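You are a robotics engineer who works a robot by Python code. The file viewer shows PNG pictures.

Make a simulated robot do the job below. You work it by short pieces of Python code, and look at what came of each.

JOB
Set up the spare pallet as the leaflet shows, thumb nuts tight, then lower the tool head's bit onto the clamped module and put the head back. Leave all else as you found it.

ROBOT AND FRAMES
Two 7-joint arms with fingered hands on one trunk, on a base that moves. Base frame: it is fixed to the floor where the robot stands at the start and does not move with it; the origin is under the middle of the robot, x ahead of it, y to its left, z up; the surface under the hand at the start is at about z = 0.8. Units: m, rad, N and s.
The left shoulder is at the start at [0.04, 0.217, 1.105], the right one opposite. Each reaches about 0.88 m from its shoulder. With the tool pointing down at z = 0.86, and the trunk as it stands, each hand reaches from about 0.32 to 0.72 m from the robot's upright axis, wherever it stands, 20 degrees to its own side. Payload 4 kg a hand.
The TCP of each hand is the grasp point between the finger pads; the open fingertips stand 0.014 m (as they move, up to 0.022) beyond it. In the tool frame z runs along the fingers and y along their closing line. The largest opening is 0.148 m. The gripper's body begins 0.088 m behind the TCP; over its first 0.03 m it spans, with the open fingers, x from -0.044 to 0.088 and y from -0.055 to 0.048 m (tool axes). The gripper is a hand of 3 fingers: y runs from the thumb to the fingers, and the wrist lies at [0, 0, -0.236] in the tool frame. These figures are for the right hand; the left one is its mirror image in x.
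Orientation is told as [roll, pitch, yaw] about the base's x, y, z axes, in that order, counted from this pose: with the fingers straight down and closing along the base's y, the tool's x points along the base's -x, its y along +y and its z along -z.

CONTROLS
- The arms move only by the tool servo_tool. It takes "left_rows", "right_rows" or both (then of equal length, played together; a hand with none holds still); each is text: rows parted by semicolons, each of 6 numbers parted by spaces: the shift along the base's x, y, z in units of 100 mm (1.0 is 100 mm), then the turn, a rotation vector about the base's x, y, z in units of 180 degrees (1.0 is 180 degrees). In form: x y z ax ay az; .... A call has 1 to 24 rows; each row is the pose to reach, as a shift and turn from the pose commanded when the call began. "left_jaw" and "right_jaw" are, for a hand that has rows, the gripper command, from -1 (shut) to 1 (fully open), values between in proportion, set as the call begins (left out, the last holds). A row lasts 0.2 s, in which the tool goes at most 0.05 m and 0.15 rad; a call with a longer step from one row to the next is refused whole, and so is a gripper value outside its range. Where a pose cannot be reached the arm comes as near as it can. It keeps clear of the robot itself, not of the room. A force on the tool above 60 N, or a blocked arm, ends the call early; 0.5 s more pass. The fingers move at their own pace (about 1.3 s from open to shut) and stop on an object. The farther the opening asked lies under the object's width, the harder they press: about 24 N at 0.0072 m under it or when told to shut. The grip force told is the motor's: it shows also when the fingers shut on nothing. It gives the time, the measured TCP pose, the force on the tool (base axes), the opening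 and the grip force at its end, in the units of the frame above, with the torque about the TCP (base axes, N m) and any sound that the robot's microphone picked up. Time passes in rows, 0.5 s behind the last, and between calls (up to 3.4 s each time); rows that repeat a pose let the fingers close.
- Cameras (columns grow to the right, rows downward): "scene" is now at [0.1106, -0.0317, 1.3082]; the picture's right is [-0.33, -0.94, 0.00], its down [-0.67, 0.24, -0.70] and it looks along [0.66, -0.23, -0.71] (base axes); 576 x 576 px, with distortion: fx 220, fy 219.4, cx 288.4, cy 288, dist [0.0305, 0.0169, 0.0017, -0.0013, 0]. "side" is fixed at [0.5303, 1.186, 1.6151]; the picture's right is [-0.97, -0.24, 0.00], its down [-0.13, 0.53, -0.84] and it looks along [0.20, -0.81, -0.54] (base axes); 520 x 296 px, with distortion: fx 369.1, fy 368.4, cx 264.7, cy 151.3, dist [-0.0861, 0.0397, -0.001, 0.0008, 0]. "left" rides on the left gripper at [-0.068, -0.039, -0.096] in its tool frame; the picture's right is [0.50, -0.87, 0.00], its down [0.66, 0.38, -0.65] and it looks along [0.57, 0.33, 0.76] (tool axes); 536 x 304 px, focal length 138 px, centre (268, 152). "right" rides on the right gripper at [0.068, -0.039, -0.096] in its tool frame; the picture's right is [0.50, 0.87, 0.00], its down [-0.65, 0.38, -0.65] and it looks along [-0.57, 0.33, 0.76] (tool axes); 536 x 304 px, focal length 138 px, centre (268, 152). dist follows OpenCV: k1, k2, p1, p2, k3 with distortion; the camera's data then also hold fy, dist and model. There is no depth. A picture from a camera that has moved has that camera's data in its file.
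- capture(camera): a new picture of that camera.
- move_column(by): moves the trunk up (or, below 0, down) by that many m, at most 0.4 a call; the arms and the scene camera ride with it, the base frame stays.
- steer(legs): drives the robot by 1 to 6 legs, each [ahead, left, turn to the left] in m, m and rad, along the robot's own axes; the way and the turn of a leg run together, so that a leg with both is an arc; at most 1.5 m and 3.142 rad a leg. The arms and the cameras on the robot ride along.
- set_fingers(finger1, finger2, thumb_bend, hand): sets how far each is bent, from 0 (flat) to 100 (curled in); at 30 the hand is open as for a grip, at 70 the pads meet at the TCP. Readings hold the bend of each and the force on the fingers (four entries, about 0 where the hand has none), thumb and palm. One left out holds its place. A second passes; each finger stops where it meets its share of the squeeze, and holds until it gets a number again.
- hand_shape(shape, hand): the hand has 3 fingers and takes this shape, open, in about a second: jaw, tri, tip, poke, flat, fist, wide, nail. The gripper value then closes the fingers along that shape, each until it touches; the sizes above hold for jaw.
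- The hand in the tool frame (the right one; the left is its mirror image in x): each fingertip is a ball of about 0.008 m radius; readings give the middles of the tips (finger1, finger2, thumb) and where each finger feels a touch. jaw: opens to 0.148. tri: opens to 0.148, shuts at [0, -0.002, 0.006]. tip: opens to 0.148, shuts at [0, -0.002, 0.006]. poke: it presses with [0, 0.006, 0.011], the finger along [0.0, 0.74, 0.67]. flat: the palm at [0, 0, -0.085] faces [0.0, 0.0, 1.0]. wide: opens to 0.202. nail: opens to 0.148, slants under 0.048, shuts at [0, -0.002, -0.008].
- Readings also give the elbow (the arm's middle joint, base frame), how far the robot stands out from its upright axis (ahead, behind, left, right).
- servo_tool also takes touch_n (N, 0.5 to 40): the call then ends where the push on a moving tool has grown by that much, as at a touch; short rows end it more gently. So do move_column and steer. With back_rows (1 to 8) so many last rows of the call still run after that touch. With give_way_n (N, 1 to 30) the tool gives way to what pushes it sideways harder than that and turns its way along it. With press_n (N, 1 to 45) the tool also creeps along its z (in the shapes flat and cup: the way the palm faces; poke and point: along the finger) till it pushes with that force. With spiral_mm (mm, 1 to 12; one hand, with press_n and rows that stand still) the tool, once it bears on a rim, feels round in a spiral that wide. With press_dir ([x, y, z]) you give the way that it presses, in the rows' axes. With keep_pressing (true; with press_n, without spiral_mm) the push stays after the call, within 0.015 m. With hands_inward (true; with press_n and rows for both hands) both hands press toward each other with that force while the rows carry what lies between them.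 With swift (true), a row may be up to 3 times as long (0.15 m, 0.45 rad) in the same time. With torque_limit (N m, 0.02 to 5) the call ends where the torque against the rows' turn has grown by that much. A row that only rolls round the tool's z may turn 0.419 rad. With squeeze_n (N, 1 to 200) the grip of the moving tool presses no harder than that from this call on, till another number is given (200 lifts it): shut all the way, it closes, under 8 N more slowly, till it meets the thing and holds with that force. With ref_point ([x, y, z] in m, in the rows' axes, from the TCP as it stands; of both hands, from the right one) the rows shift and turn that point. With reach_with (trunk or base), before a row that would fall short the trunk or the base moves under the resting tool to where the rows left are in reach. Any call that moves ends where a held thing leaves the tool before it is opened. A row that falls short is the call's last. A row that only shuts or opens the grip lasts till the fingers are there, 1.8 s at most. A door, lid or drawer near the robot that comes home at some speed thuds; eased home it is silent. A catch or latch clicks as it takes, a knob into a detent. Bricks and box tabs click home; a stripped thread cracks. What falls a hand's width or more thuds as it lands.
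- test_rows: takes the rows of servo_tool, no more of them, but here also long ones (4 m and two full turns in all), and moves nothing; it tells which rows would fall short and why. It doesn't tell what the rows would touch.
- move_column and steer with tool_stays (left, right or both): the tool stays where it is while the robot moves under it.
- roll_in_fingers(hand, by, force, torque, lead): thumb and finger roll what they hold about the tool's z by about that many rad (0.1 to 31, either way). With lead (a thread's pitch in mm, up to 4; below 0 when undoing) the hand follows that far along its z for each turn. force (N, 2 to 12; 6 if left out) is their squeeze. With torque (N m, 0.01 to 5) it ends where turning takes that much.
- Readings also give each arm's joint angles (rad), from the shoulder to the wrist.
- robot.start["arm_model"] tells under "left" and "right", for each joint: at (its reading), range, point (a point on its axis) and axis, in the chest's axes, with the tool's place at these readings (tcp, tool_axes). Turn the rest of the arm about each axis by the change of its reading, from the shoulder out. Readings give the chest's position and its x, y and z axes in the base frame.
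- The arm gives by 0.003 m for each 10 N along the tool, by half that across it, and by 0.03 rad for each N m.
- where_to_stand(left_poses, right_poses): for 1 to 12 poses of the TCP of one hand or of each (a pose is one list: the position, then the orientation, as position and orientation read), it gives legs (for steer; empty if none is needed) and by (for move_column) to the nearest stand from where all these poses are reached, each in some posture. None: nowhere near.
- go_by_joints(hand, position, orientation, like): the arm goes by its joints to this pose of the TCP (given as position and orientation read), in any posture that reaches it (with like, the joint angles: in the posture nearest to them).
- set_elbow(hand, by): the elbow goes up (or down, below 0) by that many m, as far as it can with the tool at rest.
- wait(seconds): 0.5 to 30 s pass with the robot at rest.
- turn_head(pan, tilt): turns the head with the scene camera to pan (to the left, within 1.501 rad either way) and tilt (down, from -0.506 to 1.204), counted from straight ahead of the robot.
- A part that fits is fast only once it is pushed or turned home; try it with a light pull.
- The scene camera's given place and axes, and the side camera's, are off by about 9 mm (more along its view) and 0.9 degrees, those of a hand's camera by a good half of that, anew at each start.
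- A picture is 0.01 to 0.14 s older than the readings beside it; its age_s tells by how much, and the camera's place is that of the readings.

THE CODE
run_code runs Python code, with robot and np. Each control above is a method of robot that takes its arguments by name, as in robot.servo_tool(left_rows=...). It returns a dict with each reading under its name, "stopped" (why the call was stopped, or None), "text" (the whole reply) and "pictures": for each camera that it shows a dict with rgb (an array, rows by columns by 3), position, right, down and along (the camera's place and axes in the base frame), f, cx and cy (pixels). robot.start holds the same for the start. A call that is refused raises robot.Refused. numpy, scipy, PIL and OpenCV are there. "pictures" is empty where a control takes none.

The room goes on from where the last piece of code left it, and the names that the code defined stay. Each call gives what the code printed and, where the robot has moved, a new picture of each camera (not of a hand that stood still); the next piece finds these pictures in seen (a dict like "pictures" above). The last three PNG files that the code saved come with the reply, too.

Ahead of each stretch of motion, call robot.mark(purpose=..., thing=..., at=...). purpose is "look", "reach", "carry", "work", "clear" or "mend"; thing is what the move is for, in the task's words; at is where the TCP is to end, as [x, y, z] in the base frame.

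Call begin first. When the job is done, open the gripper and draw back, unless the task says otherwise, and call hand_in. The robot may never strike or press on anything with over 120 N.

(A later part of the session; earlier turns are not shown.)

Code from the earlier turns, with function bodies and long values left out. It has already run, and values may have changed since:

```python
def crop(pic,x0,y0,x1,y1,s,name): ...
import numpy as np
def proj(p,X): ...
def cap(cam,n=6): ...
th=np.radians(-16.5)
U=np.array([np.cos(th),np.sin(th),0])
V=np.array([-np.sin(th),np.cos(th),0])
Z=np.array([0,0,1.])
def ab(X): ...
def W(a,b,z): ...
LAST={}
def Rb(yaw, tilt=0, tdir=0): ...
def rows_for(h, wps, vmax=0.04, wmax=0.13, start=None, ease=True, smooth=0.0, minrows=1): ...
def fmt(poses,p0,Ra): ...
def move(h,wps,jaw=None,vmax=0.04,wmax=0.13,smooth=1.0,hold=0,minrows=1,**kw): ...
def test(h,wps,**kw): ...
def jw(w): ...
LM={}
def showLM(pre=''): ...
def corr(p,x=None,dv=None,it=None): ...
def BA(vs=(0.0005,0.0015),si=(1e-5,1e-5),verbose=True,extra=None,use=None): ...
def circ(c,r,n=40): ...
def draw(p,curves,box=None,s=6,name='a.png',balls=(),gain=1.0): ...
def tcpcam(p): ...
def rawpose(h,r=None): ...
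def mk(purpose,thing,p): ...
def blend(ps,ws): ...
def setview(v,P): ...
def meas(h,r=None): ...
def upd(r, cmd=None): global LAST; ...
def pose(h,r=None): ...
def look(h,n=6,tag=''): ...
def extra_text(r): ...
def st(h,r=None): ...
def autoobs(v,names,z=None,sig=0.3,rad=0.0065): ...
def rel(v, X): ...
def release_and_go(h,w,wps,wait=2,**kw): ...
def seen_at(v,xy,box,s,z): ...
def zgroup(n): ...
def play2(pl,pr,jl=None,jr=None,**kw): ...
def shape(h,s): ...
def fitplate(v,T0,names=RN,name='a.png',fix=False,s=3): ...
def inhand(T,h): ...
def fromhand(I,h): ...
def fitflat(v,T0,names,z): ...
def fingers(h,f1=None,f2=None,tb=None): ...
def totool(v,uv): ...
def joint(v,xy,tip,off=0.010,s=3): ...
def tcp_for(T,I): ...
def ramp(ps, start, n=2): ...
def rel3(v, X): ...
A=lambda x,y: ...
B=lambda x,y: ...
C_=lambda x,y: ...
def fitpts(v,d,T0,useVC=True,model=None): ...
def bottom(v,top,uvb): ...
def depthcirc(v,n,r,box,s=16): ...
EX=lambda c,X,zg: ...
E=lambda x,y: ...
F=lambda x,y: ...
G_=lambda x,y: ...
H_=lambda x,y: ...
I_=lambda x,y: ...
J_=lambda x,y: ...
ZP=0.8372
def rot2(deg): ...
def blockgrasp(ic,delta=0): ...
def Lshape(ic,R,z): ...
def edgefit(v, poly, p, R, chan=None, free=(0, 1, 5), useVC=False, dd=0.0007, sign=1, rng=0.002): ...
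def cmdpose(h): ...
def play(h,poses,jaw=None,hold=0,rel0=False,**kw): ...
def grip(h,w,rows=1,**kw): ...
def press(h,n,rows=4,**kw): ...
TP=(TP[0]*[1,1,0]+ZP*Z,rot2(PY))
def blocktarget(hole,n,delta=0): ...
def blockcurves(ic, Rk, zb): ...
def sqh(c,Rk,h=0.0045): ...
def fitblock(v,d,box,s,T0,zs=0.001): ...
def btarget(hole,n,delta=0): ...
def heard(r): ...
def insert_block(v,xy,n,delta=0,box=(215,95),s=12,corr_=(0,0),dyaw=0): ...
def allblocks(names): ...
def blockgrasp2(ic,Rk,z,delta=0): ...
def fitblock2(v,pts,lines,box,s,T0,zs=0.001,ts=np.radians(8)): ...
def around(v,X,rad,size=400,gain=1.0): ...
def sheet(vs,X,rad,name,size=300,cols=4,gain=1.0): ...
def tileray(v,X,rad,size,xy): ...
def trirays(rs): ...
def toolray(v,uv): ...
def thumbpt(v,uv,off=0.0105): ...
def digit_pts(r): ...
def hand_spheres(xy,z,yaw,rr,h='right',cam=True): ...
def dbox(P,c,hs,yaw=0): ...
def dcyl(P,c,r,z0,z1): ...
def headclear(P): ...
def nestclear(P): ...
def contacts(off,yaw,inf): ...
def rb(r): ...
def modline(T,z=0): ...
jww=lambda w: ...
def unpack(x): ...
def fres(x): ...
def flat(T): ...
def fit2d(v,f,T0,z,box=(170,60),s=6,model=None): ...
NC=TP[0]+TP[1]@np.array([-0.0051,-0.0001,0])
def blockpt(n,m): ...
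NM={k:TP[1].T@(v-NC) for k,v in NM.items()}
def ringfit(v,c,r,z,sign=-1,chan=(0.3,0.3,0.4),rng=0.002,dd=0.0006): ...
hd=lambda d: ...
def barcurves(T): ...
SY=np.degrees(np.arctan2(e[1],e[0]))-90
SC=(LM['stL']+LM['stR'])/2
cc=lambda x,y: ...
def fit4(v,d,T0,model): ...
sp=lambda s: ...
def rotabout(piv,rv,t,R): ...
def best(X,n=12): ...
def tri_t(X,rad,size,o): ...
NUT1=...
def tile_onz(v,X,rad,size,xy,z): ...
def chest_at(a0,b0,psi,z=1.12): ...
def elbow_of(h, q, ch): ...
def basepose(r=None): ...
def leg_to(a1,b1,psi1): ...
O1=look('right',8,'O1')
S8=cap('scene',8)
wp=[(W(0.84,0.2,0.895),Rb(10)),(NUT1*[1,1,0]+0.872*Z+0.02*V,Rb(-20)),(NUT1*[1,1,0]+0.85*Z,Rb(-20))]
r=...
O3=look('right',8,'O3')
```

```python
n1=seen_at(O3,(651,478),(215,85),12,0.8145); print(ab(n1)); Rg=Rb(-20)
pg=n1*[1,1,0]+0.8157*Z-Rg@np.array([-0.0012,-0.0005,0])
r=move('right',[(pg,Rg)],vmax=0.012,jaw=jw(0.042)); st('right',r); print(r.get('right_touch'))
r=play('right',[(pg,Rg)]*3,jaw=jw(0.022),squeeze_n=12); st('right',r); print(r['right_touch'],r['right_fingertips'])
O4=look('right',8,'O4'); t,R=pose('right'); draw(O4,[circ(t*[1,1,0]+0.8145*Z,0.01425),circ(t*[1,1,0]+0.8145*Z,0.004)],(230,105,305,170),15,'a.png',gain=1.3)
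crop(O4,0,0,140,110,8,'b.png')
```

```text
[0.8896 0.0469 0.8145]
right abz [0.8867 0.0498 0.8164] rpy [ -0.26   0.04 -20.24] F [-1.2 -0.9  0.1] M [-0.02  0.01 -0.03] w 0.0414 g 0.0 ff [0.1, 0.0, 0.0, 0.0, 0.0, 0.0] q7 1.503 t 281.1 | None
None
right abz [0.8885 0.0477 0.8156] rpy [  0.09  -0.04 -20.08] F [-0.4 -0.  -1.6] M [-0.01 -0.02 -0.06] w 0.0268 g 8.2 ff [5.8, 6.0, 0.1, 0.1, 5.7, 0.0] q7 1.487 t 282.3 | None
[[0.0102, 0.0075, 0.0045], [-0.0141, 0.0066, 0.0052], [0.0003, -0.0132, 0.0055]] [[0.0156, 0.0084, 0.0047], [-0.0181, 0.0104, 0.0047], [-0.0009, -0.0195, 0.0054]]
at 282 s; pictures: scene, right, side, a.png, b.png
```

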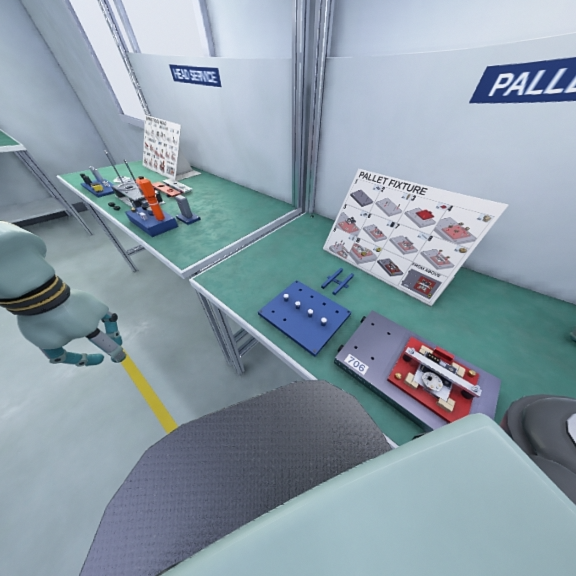

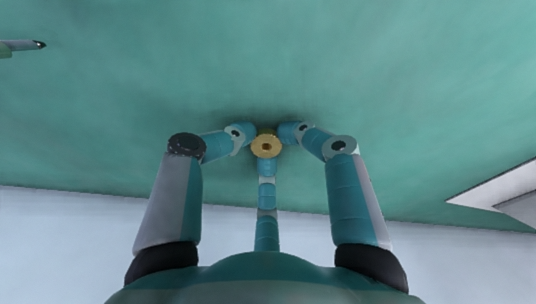

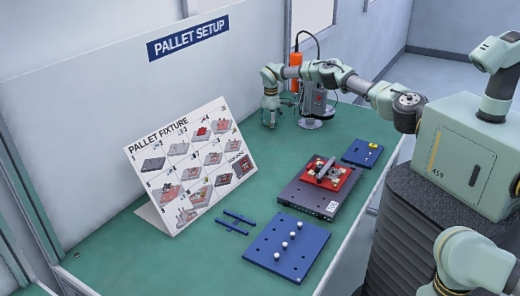

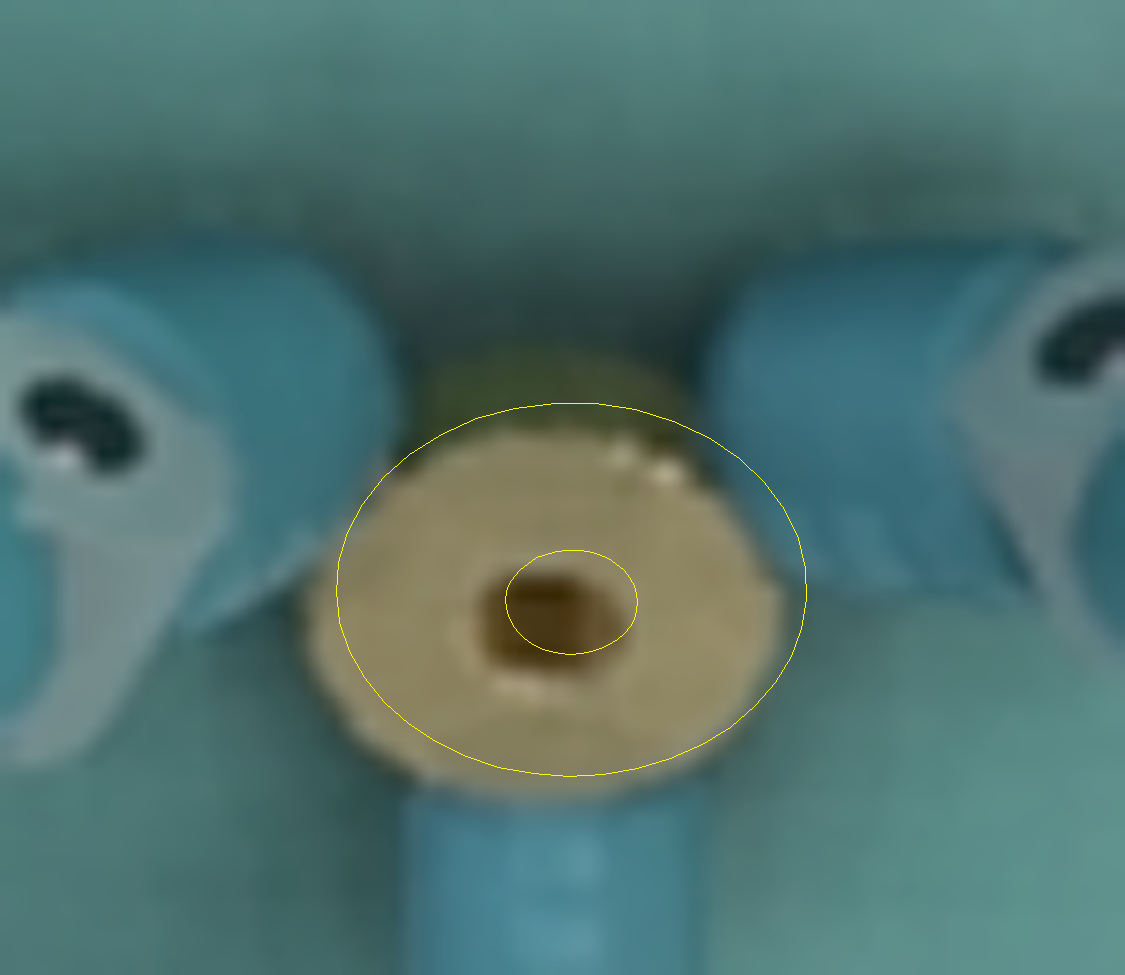

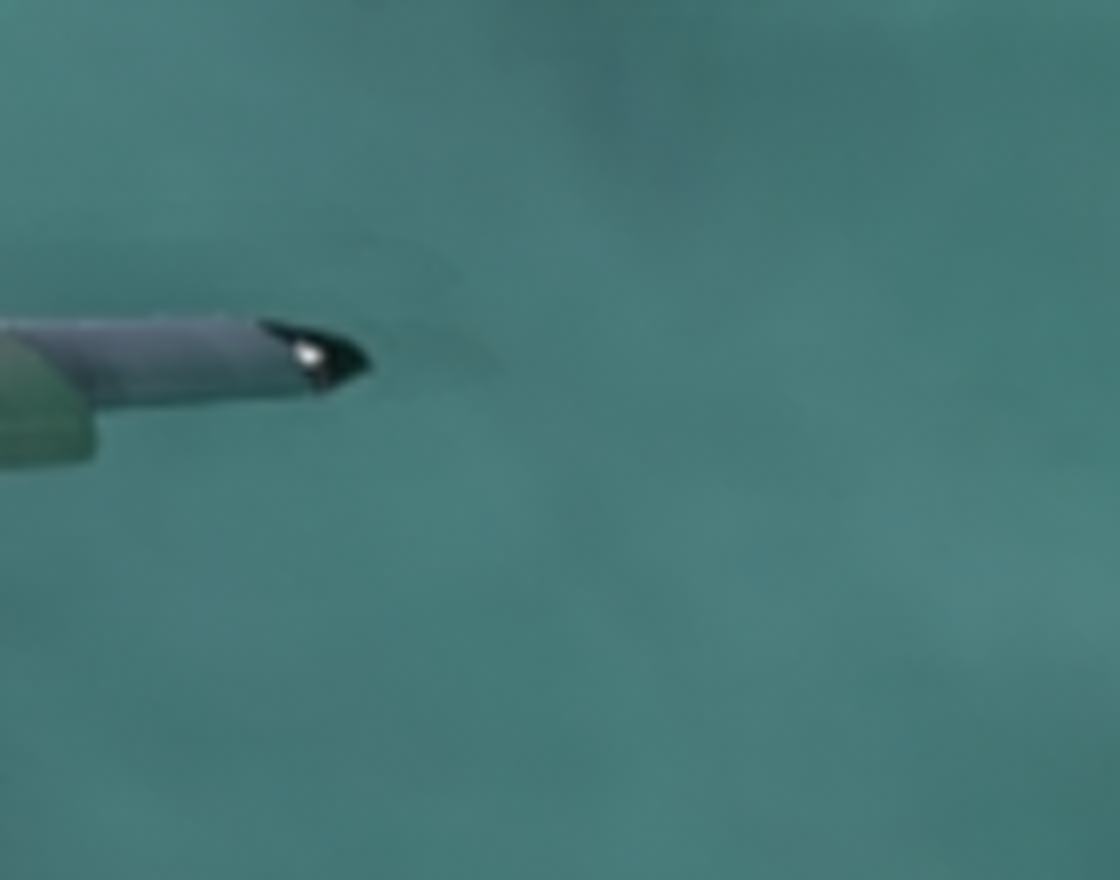

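```python
t,R=pose('right'); INUT=R.T@(seen_at(O4,(546,627),(230,105),15,0.8145)-t); print(INUT)
mk('carry','thumb nut',LM['stL']*[1,1,0]+0.895*Z)
ps=[(t+0.004*Z,R),(t+0.016*Z,R)]
ps+=rows_for('right',[(t*[1,1,0]+0.87*Z+0.02*V,Rb(-20)),(W(0.84,0.2,0.9),Rb(5)),(W(0.63,0.30,0.925),Rb(50))],0.04,0.14,start=ps[-1],smooth=0.8)
r=play('right',ps); st('right',r); print(ab(np.array(r['right_elbow'])))
a0,b0,p0=basepose()
def legs_to(pts):
    a0,b0,p0=basepose(); L=[]
    for a1,b1,p1 in pts:
        d=np.array([a1-a0,b1-b0]); c,s=np.cos(np.radians(p0)),np.sin(np.radians(p0)); dl=np.array([c*d[0]+s*d[1],-s*d[0]+c*d[1]]); w=np.radians(p1-p0)
        if abs(w)>1e-4: dl=np.linalg.solve(np.array([[np.sin(w),-(1-np.cos(w))],[1-np.cos(w),np.sin(w)]])/w,dl)
        L.append([float(dl[0]),float(dl[1]),float(w)]); a0,b0,p0=a1,b1,p1
    return L
r=robot.steer(legs=legs_to([(0.085,0.23,35),(0.097,0.135,10)]),tool_stays='right'); upd(r,None); print(r['stopped'],basepose(),r['clock']); st('right',r); st('left',r); print(ab(np.array(r['right_elbow'])),r['right_joint angles'])
```

```text
[-0.00238058 -0.00043381  0.00105551]
right abz [0.6302 0.2995 0.9255] rpy [ 0.08  0.06 50.11] F [-0.2  0.2 -0.5] M [-0.04  0.02  0.01] w 0.0257 g 8.1 ff [6.3, 6.9, 0.0, 0.0, 7.1, 0.0] q7 1.541 t 285.8 | None
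[0.5825 0.023  1.14  ]
None (np.float64(0.0958), np.float64(0.1391), np.float64(9.853689576482452)) 293.7
right abz [0.6312 0.3004 0.9261] rpy [ 0.31 -0.08 49.96] F [-0.3  0.6 -0.9] M [-0.03  0.02 -0.02] w 0.0258 g 8.1 ff [6.2, 6.9, 0.1, 0.0, 7.4, 0.0] q7 1.246 t 293.7 | None
left abz [0.4734 0.4373 0.9294] rpy [ 0.19  0.33 85.06] F [-0.5 -0.8 -0.1] M [ 0.01  0.02 -0.02] w 0.021 g 0.1 ff [0.0, 0.0, 0.1, 0.0, 0.1, 0.1] q7 0.323 t 293.7 | None
[0.5207 0.0422 1.1294] [1.578, -0.052, -1.396, 1.061, -2.382, 2.129, 1.246]
at 294 s; pictures: scene, right, left, side
```

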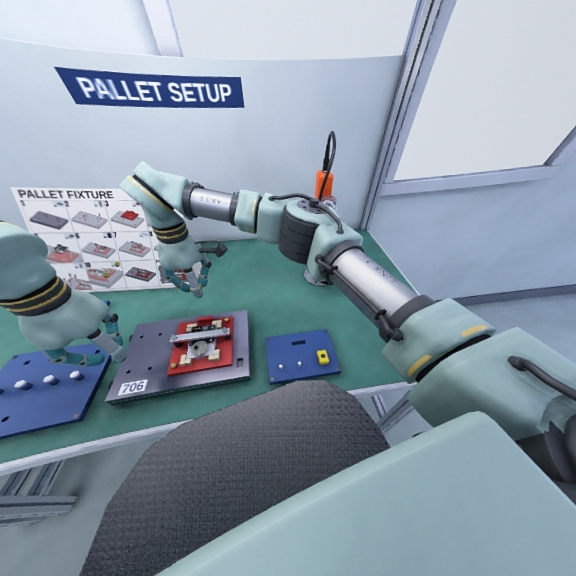

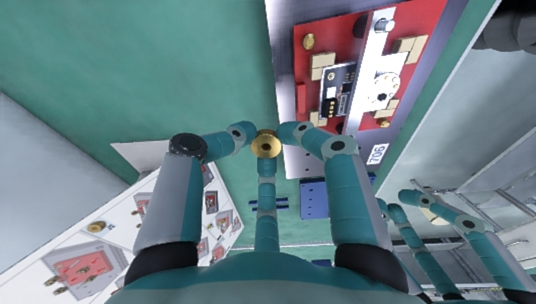

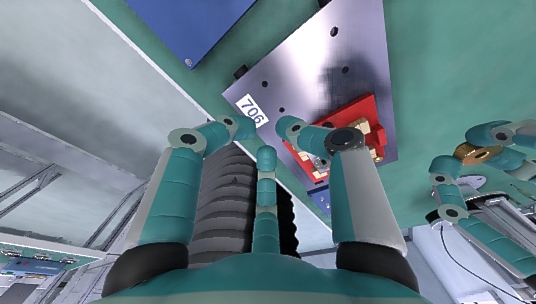

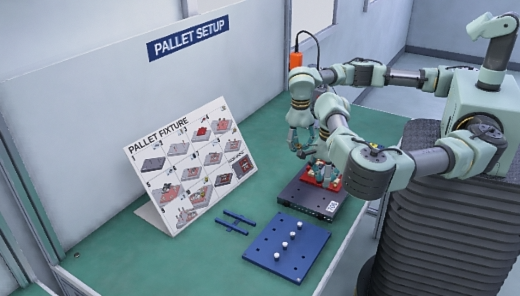

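```python
L7=look('left',8,'L7'); O5=look('right',8,'O5'); t,R=pose('right'); cn=t+R@INUT
def nutcurves(c,R_=None): return [circ(c,0.01425),circ(c,0.004),circ(c-0.0105*Z,0.01425)]
draw(L7,nutcurves(cn),(440,120,520,185),13,'a.png',gain=1.3)
for yw in [50,60,70,100,110]:
    v=dict(L7); setview(v,(W(0.495,0.5584,0.885),Rb(yw))); print(yw,proj(corr(v,None,np.zeros(6)),LM['stL'])[0].round())
Rt=Rb(60); pt=LM['stL']*[1,1,0]-(Rt@INUT)*[1,1,0]
mk('carry','thumb nut',pt+0.893*Z)
pl=rows_for('left',[(W(0.49,0.53,0.925),Rb(62)),(W(0.495,0.5584,0.885),Rb(55))],0.035,0.14,smooth=0.8)
pr=[pose('right')]*2+rows_for('right',[(pt+0.922*Z+0.01*U,Rt),(pt+0.906*Z,Rt)],0.025,0.14,smooth=0.8)
r=play2(pl,pr+[pr[-1]],jl=jw(0.028)); st('right',r); st('left',r)
O6=look('right',8,'O6'); L8=look('left',8,'L8'); t,R=pose('right'); cn=t+R@INUT
draw(O6,nutcurves(cn)+[circ(LM['stL'],0.003),circ(LM['stL']*[1,1,0]+0.8675*Z,0.0046)],(230,90,305,170),13,'b.png',gain=1.2)
sheet([('L8',L8)],LM['stL']+0.008*Z,0.04,'c.png',size=700,cols=1,gain=1.3)
```

```text
50 [453. 169.]
60 [420. 187.]
70 [392. 200.]
100 [323. 222.]
110 [303. 225.]
right abz [0.5231 0.3461 0.9057] rpy [ 0.26  0.06 59.97] F [ 0.6 -0.2 -0.7] M [0.03 0.02 0.  ] w 0.0263 g 8.7 ff [5.6, 7.0, 0.0, 0.0, 7.1, 0.0] q7 1.429 t 297.1 | None
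left abz [0.4952 0.5558 0.8855] rpy [ 0.03  0.04 55.21] F [-0.5 -0.6 -0.3] M [ 0.02 -0.02  0.04] w 0.0279 g 0.1 ff [0.0, 0.0, 0.0, 0.0, 0.0, 0.0] q7 -0.545 t 297.1 | None
at 297 s; pictures: scene, right, left, side, a.png, b.png, c.png
```

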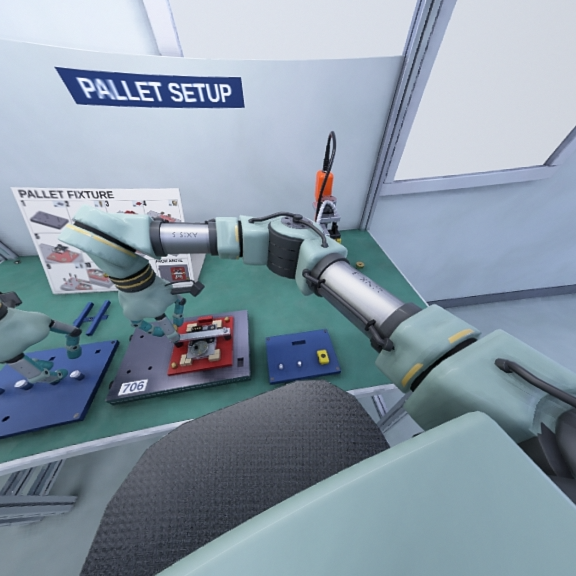

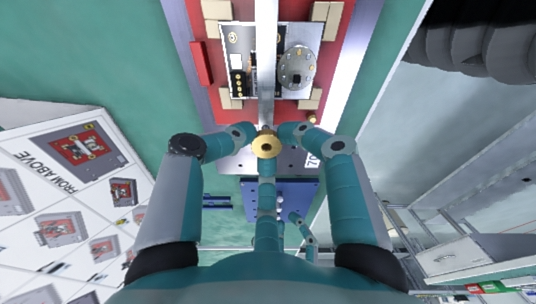

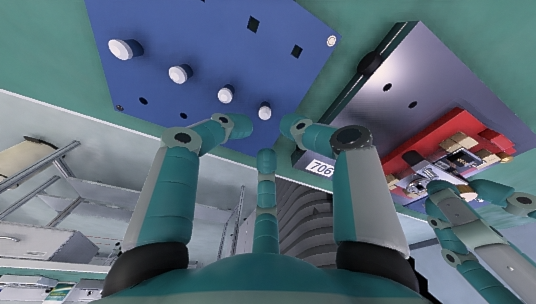

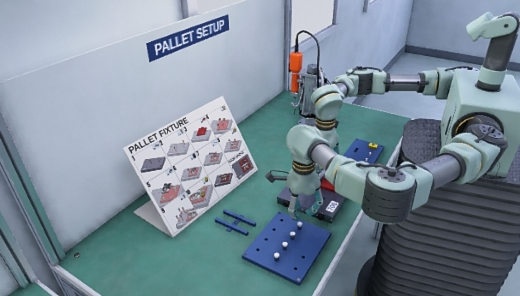

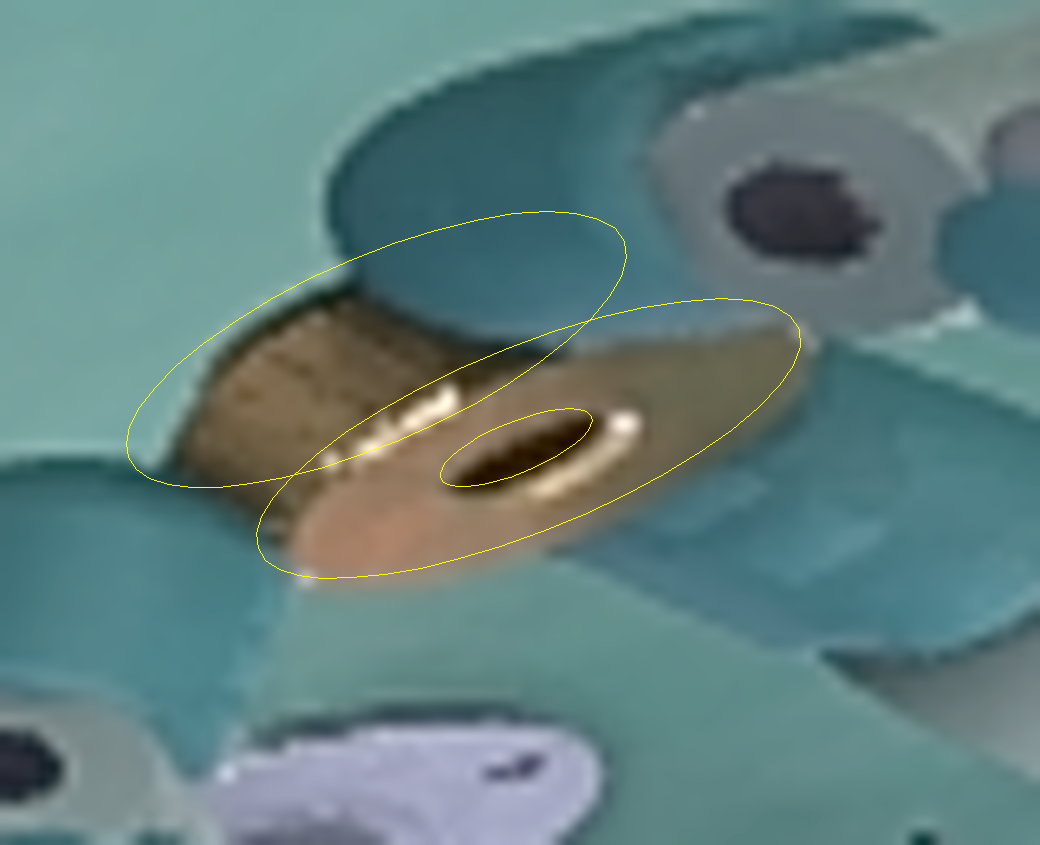

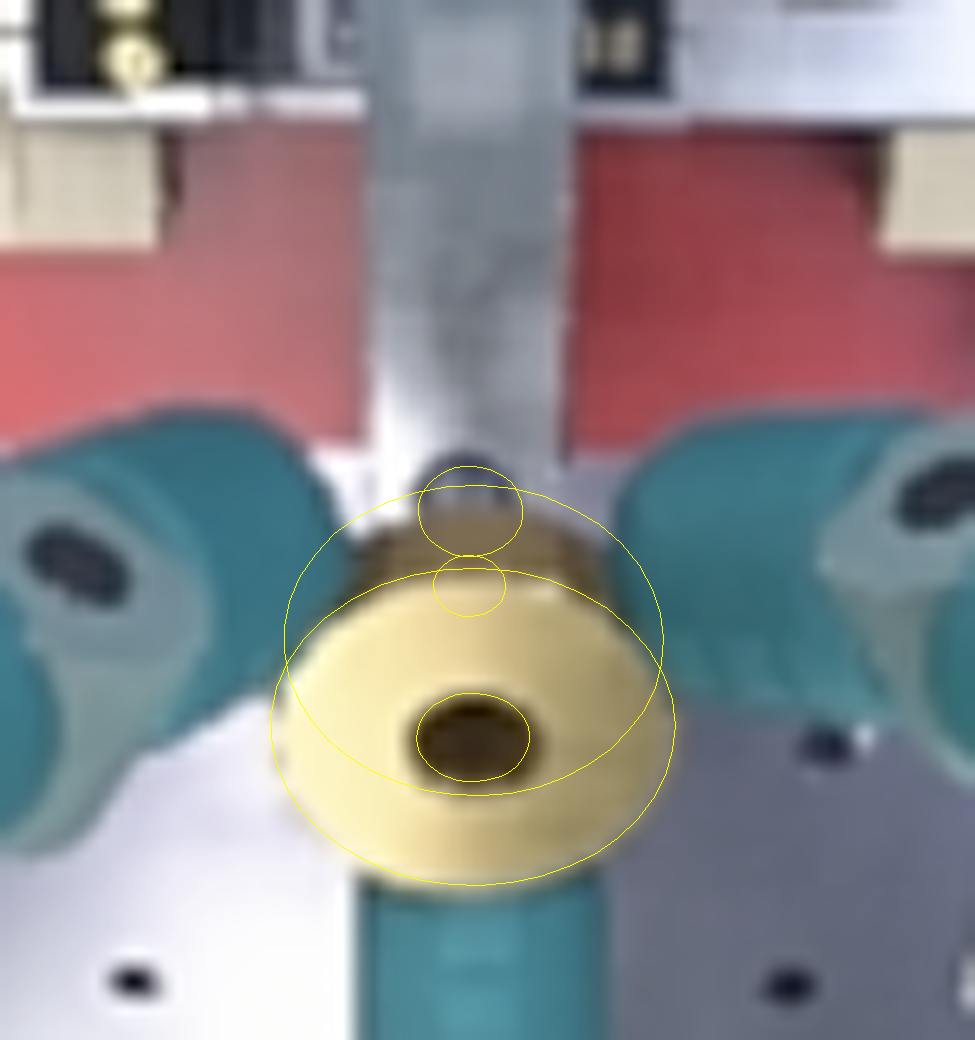

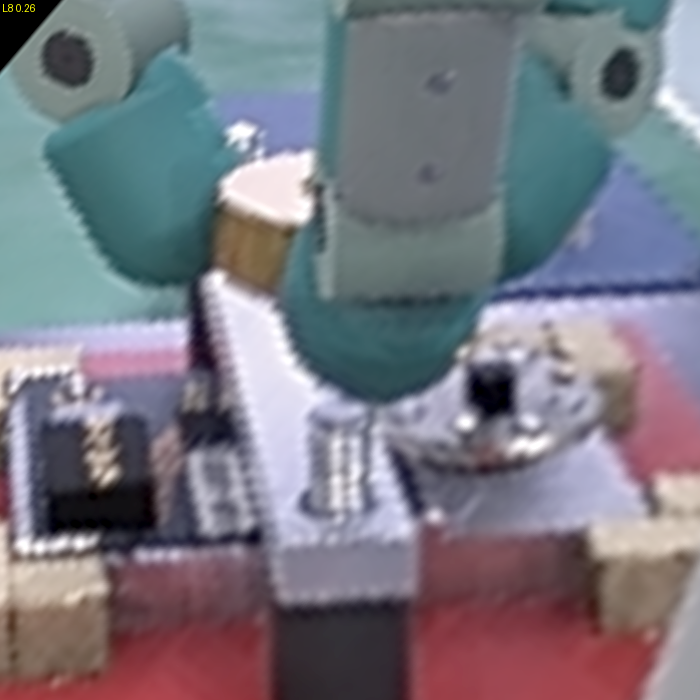

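```python
import inspect
O7=look('right',10,'nut1 hover'); L9=look('left',10,'stud side')
st('right'); st('left')
print({k:ab(v) for k,v in LM.items() if k in('stL','stR','HFL','HFR','HBL','HBR')})
crop(O7,0,0,536,304,2,'a.png')
crop(O7,230,90,310,170,13,'b.png')
sheet([('L',L9)],LM['stL']+0.008*Z,0.04,'c.png',size=700,cols=1)
print(NM.keys()); print(TP, NC)
```

```text
right abz [0.5231 0.3461 0.9057] rpy [ 0.26  0.06 59.97] F [ 0.6 -0.2 -0.7] M [0.03 0.02 0.  ] w 0.0263 g 8.7 ff [5.6, 7.0, 0.0, 0.0, 7.1, 0.0] q7 1.429 t 297.1 | None
left abz [0.4952 0.5558 0.8855] rpy [ 0.03  0.04 55.21] F [-0.5 -0.6 -0.3] M [ 0.02 -0.02  0.04] w 0.0279 g 0.1 ff [0.0, 0.0, 0.0, 0.0, 0.0, 0.0] q7 -0.545 t 297.1 | None
{'HBL': array([0.573 , 0.4537, 0.828 ]), 'HBR': array([0.5726, 0.4098, 0.828 ]), 'HFL': array([0.481 , 0.4544, 0.828 ]), 'HFR': array([0.4805, 0.4105, 0.828 ]), 'stL': array([0.5251, 0.3521, 0.8792]), 'stR': array([0.5243, 0.2359, 0.8792])}
dict_keys(['FRi', 'FRo', 'FRe1', 'FRi1', 'FRe2', 'FLo', 'Rc2', 'Rc3', 'stR', 'stL', 'HFL', 'HFR', 'HBR', 'BLo', 'BLe1', 'BLe2', 'Rc4', 'Rc1', 'FLe2', 'BRe1', 'BRo', 'BRe2', 'HBL', 'Dq1', 'Dq2', 'Dq3', 'Dq4'])
(array([0.58616135, 0.13305898, 0.8372    ]), array([[ 0.95604925,  0.29320613,  0.        ],
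       [-0.29320613,  0.95604925, -0.        ],
       [-0.        ,  0.        ,  1.        ]])) [0.58125618 0.13445872 0.8372    ]
at 297 s; pictures: a.png, b.png, c.png
```

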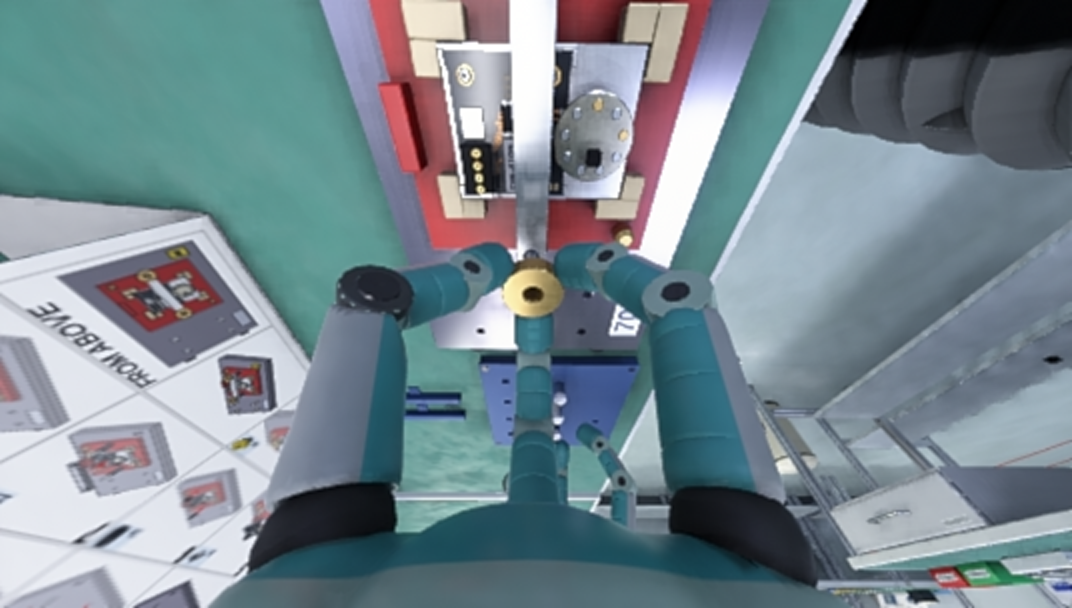

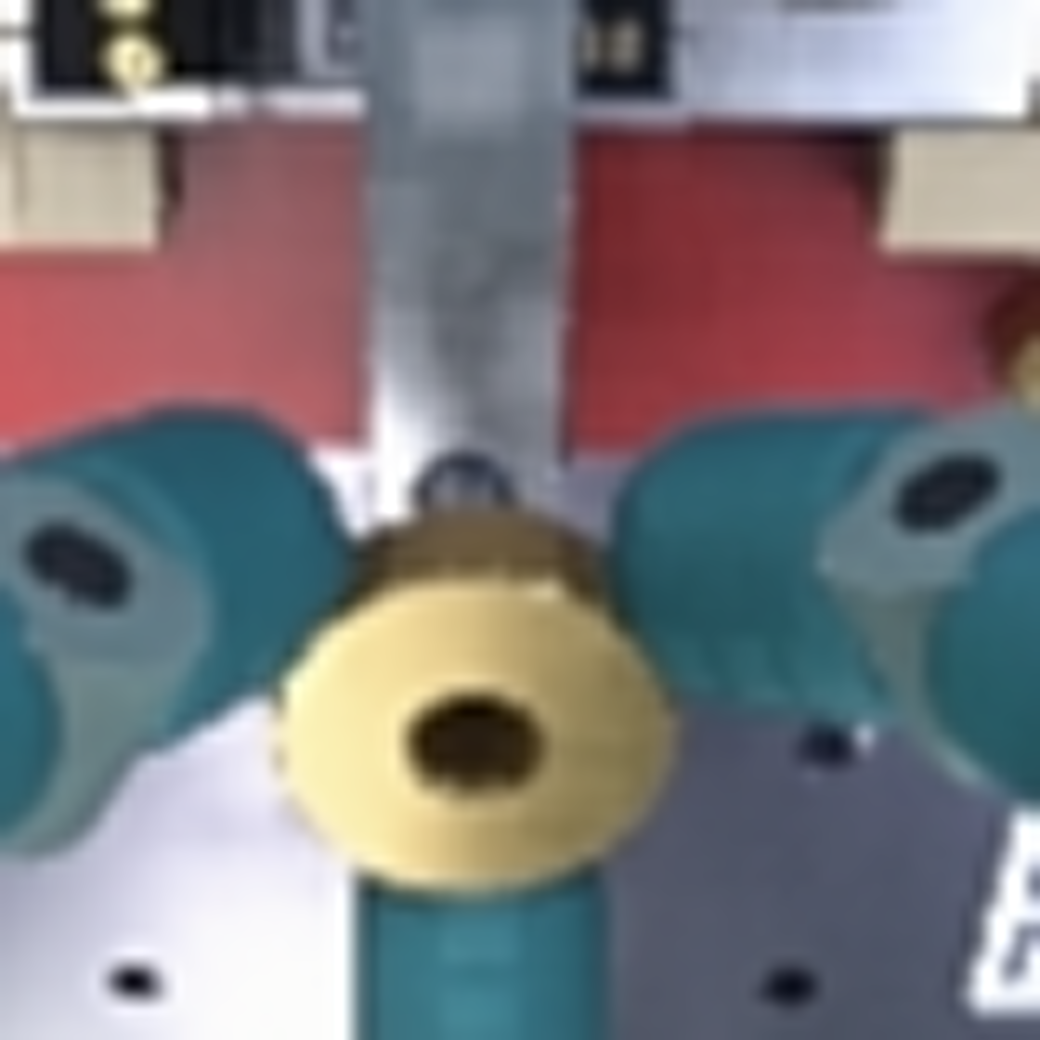

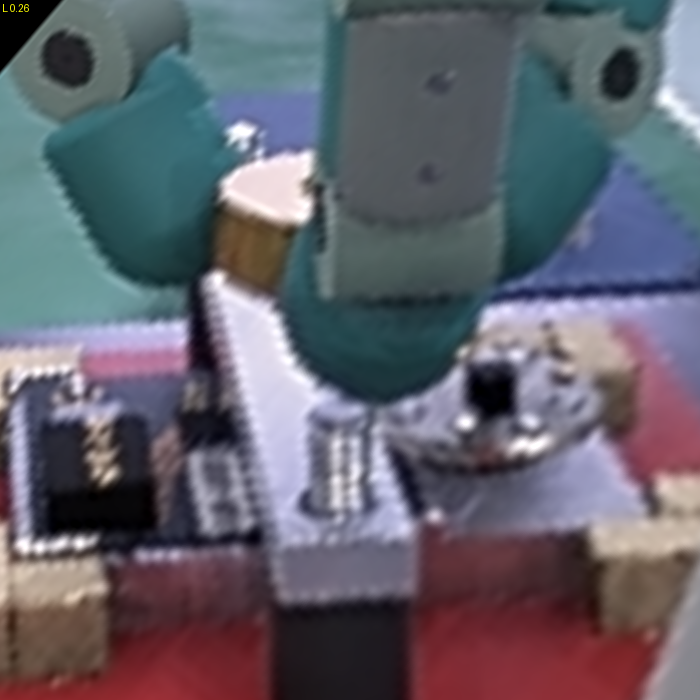

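```python
q=corr(O7,None,np.zeros(6))
M=np.array([NC+TP[1]@NM[k] for k in NM]); uv=proj(q,M)
for k,u in zip(NM,uv): print(k,u.round(1),ab(NC+TP[1]@NM[k]))
im=draw(O7,[m[None] for m in M]+[circ(LM['stL']-0.0117*Z,0.0048),circ(LM['stL'],0.003)],box=(200,80,330,180),s=9,name='a.png')
crop(O7,200,80,330,180,9,'b.png')
```

```text
FRi [324.9  24. ] [0.4757 0.2631 0.8489]
FRo [343.   5.] [0.4646 0.2522 0.8489]
FRe1 [313.8   4.4] [0.4874 0.252  0.8489]
FRi1 [310.7  23.8] [0.4875 0.263  0.8489]
FRe2 [333.6  42.4] [0.4649 0.275  0.8489]
FLo [316.8 109.5] [0.4651 0.3369 0.8489]
Rc2 [172.2 -51.9] [0.5902 0.2237 0.8372]
Rc3 [369.7 -48.7] [0.4507 0.2246 0.8372]
stR [265.8 -48.6] [0.5243 0.2359 0.8792]
stL [265.7 134.6] [0.5251 0.3521 0.8792]
HFL [290.1 165.7] [0.481  0.4544 0.828 ]
HFR [293.4 147.1] [0.4805 0.4105 0.828 ]
HBR [237.  146.8] [0.5726 0.4098 0.828 ]
BLo [224.1 108.4] [0.5737 0.3358 0.8489]
BLe1 [243.7 108.6] [0.5509 0.336  0.8489]
BLe2 [220.   87.7] [0.5735 0.313  0.8489]
Rc4 [216.7 124. ] [0.5919 0.3629 0.8372]
Rc1 [319.4 125.5] [0.4517 0.365  0.8372]
FLe2 [297.4 109.3] [0.4879 0.3367 0.8489]
BRe1 [210.3  40.6] [0.5732 0.274  0.8489]
BRo [202.7   2.6] [0.573  0.2512 0.8489]
BRe2 [232.5   3.1] [0.5502 0.2514 0.8489]
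HBL [240.1 165.5] [0.573  0.4537 0.828 ]
Dq1 [ 354.4 -110.4] [0.4677 0.199  0.828 ]
Dq2 [346.2 -70.7] [0.4677 0.2131 0.828 ]
Dq3 [377.4 -70.4] [0.4456 0.2132 0.828 ]
Dq4 [ 388.  -110.5] [0.4462 0.1989 0.828 ]
at 297 s; pictures: a.png, b.png
```

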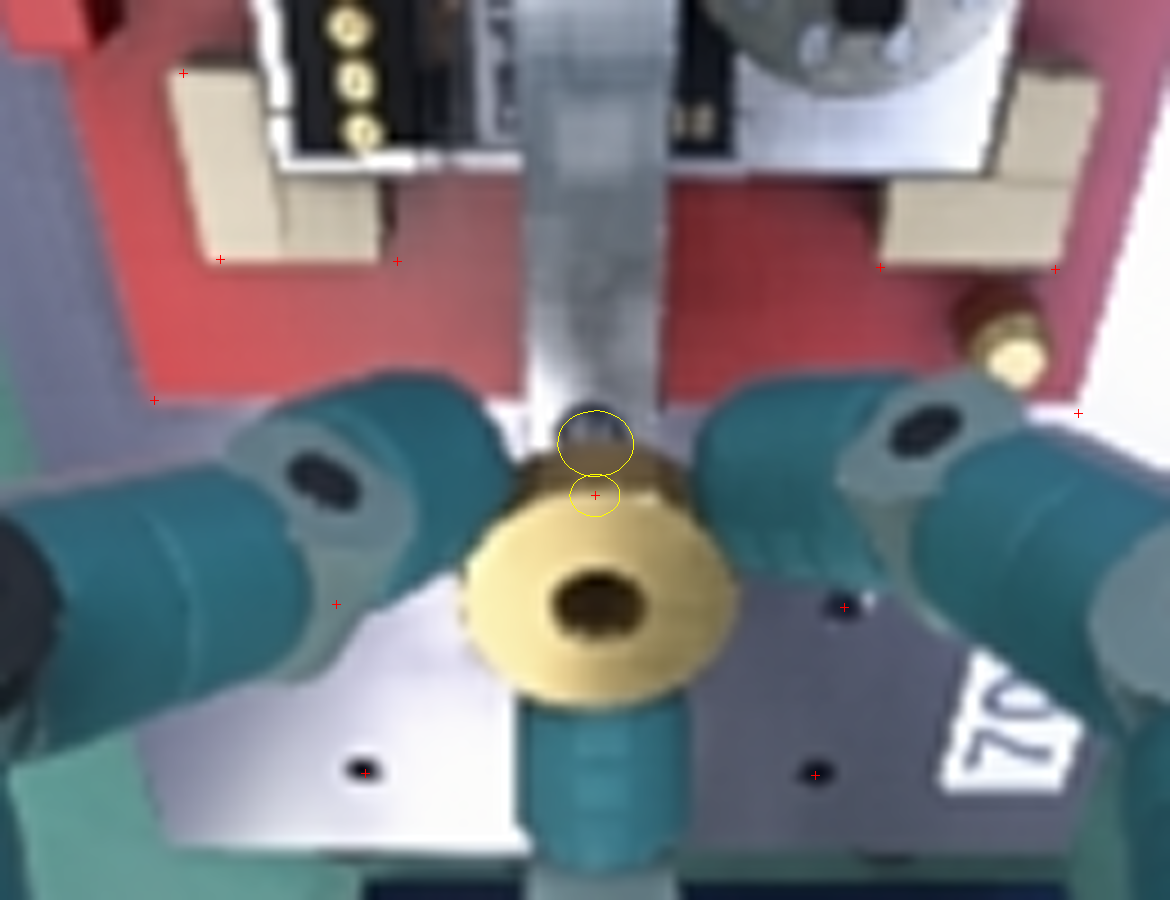

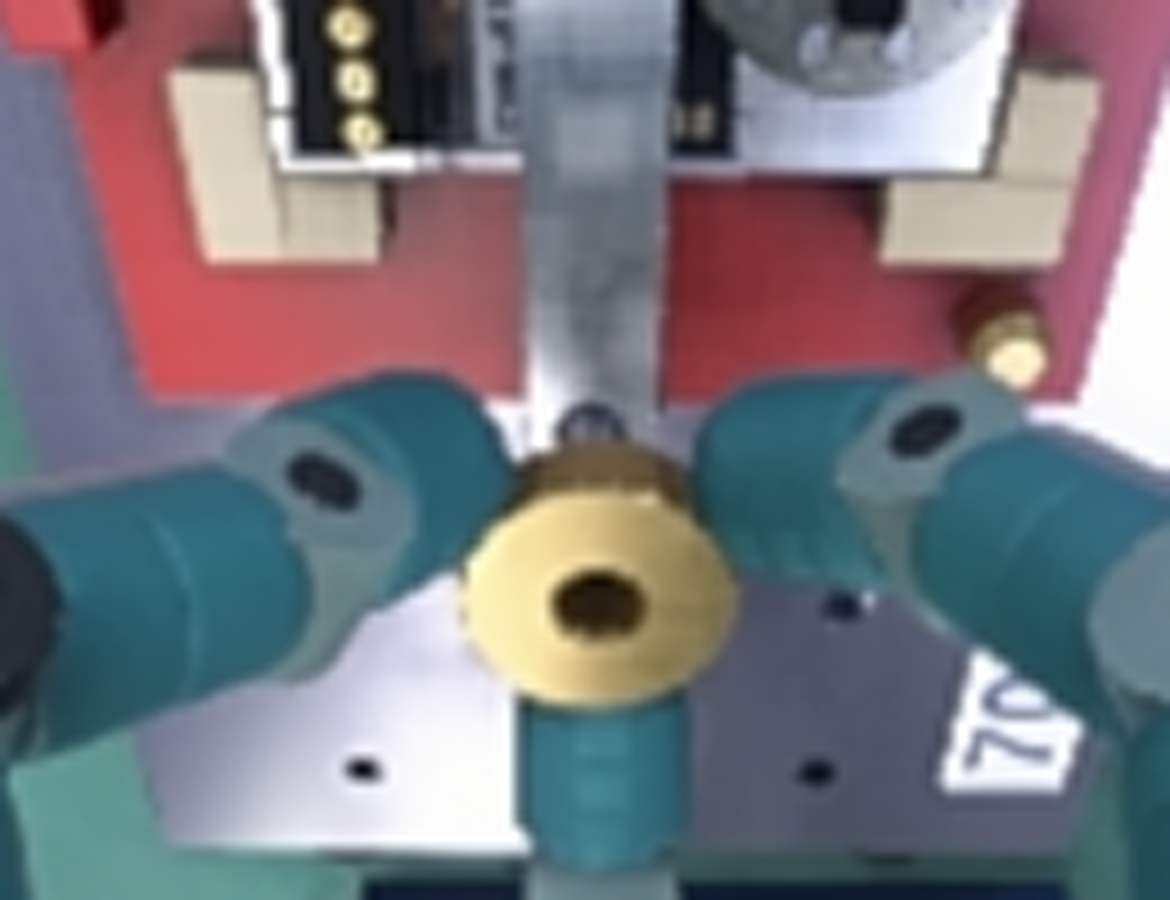

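```python
P,Rr=pose('right')
nt=seen_at(O7,(475,741),(230,90),13,P[2]-0.001); print('nut',ab(nt),'tool',(Rr.T@(nt-P)).round(4), 'INUT',INUT)
for dz in (-0.001,0.001): print(ab(seen_at(O7,(475,741),(230,90),13,P[2]-0.001+dz)))
print('rim near',ab(seen_at(O7,(466,452),(230,90),13,0.8675)), 'L',ab(seen_at(O7,(414,500),(230,90),13,0.8675)),'R',ab(seen_at(O7,(517,500),(230,90),13,0.8675)))
print('holes',ab(seen_at(O7,(825,745),(230,90),13,0.828)),ab(seen_at(O7,(790,986),(230,90),13,0.828)),ab(seen_at(O7,(133,981),(230,90),13,0.828)))
print(LAST['right_fingertips'])
tips=np.array(LAST['right_fingertips']); 
def circum(t):
    A=2*(t[1:,:2]-t[0,:2]); b=(t[1:,:2]**2).sum(1)-(t[0,:2]**2).sum(); c=np.linalg.solve(A,b); return c,np.linalg.norm(t[0,:2]-c)
print(circum(tips))
draw(O7,nutcurves(nt)+[circ(nt-0.0135*Z,0.007)],box=(230,100,310,170),s=13,name='a.png')
print(robot.start['text'][-1500:] if 'text' in robot.start else '')
```

```text
nut [0.5245 0.3481 0.9047] tool [-0.0025 -0.0002  0.001 ] INUT [-0.00238058 -0.00043381  0.00105551]
[0.5245 0.3489 0.9037]
[0.5245 0.3473 0.9057]
rim near [0.5254 0.3461 0.8675] L [0.53   0.3508 0.8675] R [0.521  0.3508 0.8675]
holes [0.4812 0.4099 0.828 ] [0.4808 0.4536 0.828 ] [0.5735 0.4525 0.828 ]
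[[0.0164, 0.009, 0.0057], [-0.0185, 0.0099, 0.0049], [0.0004, -0.02, 0.0048]]
(array([-0.00129755, -0.00014962]), np.float64(0.019922828171461793))
clock: 0.0
left_position: [0.5052, 0.0725, 1.0068]
left_orientation: [0.001, 0.002, 0.001]
left_force: [0.5, 0.3, 0.0]
left_moment: [-0.03, -0.02, 0.06]
left_gripper_width: 0.1479
left_grip_force: 0.1
left_shape: jaw
left_bend: [30.0, 30.0, 30.0]
left_finger forces: [0.0, 0.0, 0.0, 0.1, 0.1, 0.0]
left_fingertips: [[-0.071, 0.0406, 0.0064], [0.0711, 0.0404, 0.0057], [-0.0001, -0.0822, 0.006]]
left_joint angles: [1.925, 0.368, -1.662, 1.566, -1.888, 1.969, -1.028]
left_elbow: [0.3732, 0.3155, 1.2251]
right_position: [0.3713, -0.3662, 0.9548]
right_orientation: [0.0, 0.002, 0.002]
right_force: [-0.1, -0.1, 0.3]
right_moment: [-0.01, 0.02, -0.03]
right_gripper_width: 0.1478
right_grip_force: 0.1
right_shape: jaw
right_bend: [30.0, 30.0, 30.0]
right_finger forces: [0.0, 0.0, 0.0, 0.1, 0.1, 0.1]
right_fingertips: [[0.0713, 0.0411, 0.0068], [-0.0703, 0.041, 0.006], [0.0001, -0.0823, 0.0058]]
right_joint angles: [1.487, 1.251, -1.147, 2.138, -2.307, 2.389, 1.576]
right_elbow: [0.1818, -0.5559, 1.1053]
trunk travel left (down, up): [-0.275, 0.231]
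robot x, y, heading: [0.0015, 0.0021, -0.001]
stands out: [0.6, 0.276, 0.385, 0.629]
chest position: [0.0037, -0.0008, 1.1029]
chest axes: [[1.0, 0.0, -0.0042], [0.0, 1.0, 0.0014], [0.0042, -0.0014, 1.0]]
head pan, tilt: [-0.337, 0.787]
at 297 s; pictures: a.png
```

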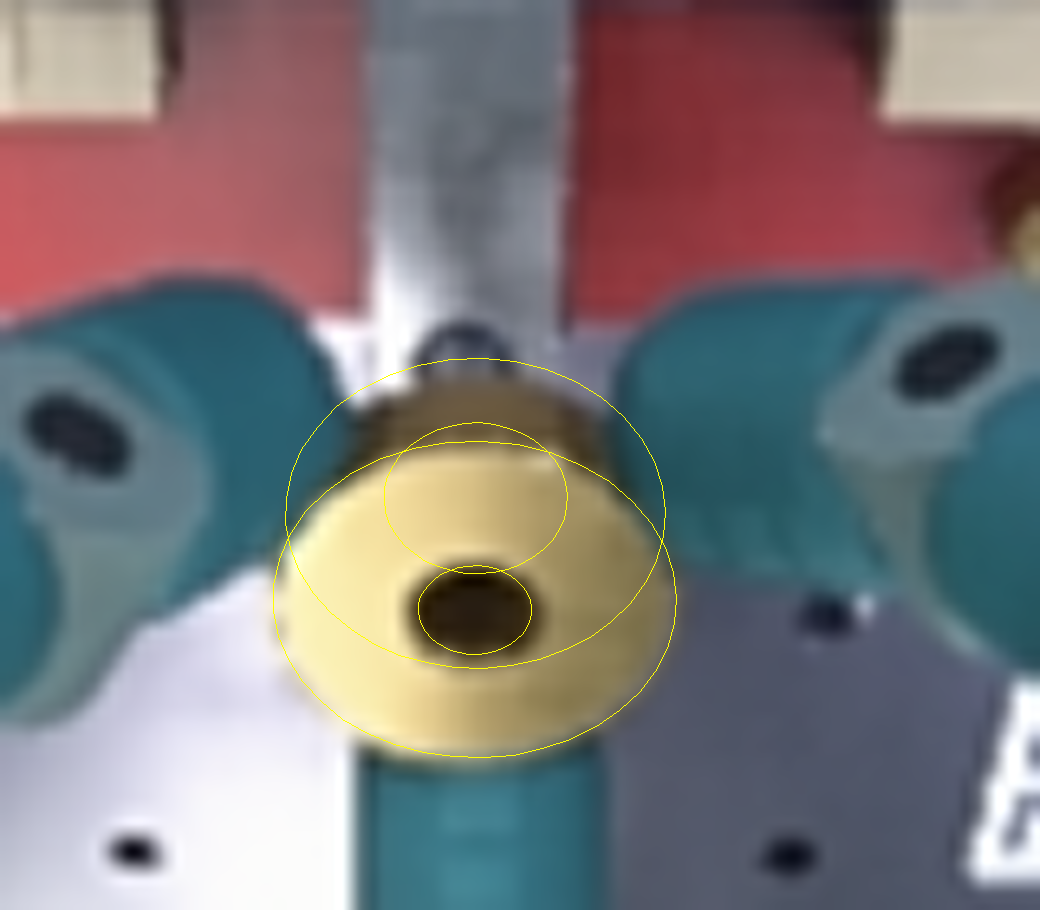

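```python
STL=W(0.5255,0.3511,0.8792)
Rn=Rb(60); INUT=np.array([-0.002,-0.0002,0.001])
pt=STL-Rn@INUT; pt[2]=0.898
mk('carry','thumb nut',pt-0.005*Z)
r=move('right',[(pt,Rn)],vmax=0.006); st('right')
r=play('right',[(pt-0.003*k*Z,Rn) for k in range(1,6)],touch_n=3); st('right',r)
O8=look('right',8,'nut1 on'); L10=look('left',8,'stud side')
crop(O8,230,100,310,170,13,'a.png')
sheet([('L',L10)],LM['stL']+0.004*Z,0.04,'c.png',size=700,cols=1)
```

```text
right abz [0.5244 0.3499 0.8978] rpy [-0.12  0.04 60.  ] F [ 0.8 -0.5 -1.2] M [-0.06 -0.03  0.02] w 0.026 g 7.8 ff [5.5, 7.1, 0.0, 0.1, 7.1, 0.0] q7 1.433 t 298.1 | None
right abz [0.524  0.3508 0.8875] rpy [-0.21  0.04 60.09] F [-2.4  1.7 -0.9] M [0.   0.02 0.01] w 0.0262 g 10.2 ff [8.7, 10.4, 0.1, 0.0, 8.2, 0.0] q7 1.44 t 299.9 | stopped in row 5 (right hand): the force on the tool changed by as much as was asked; the commanded pose now lies on the row's line, as far along as the tool got
  >> stopped in row 5 (right hand): the force on the tool changed by as much as was asked; the commanded pose now lies on the row's line, as far along as the tool got
at 300 s; pictures: scene, right, side, a.png, c.png
```

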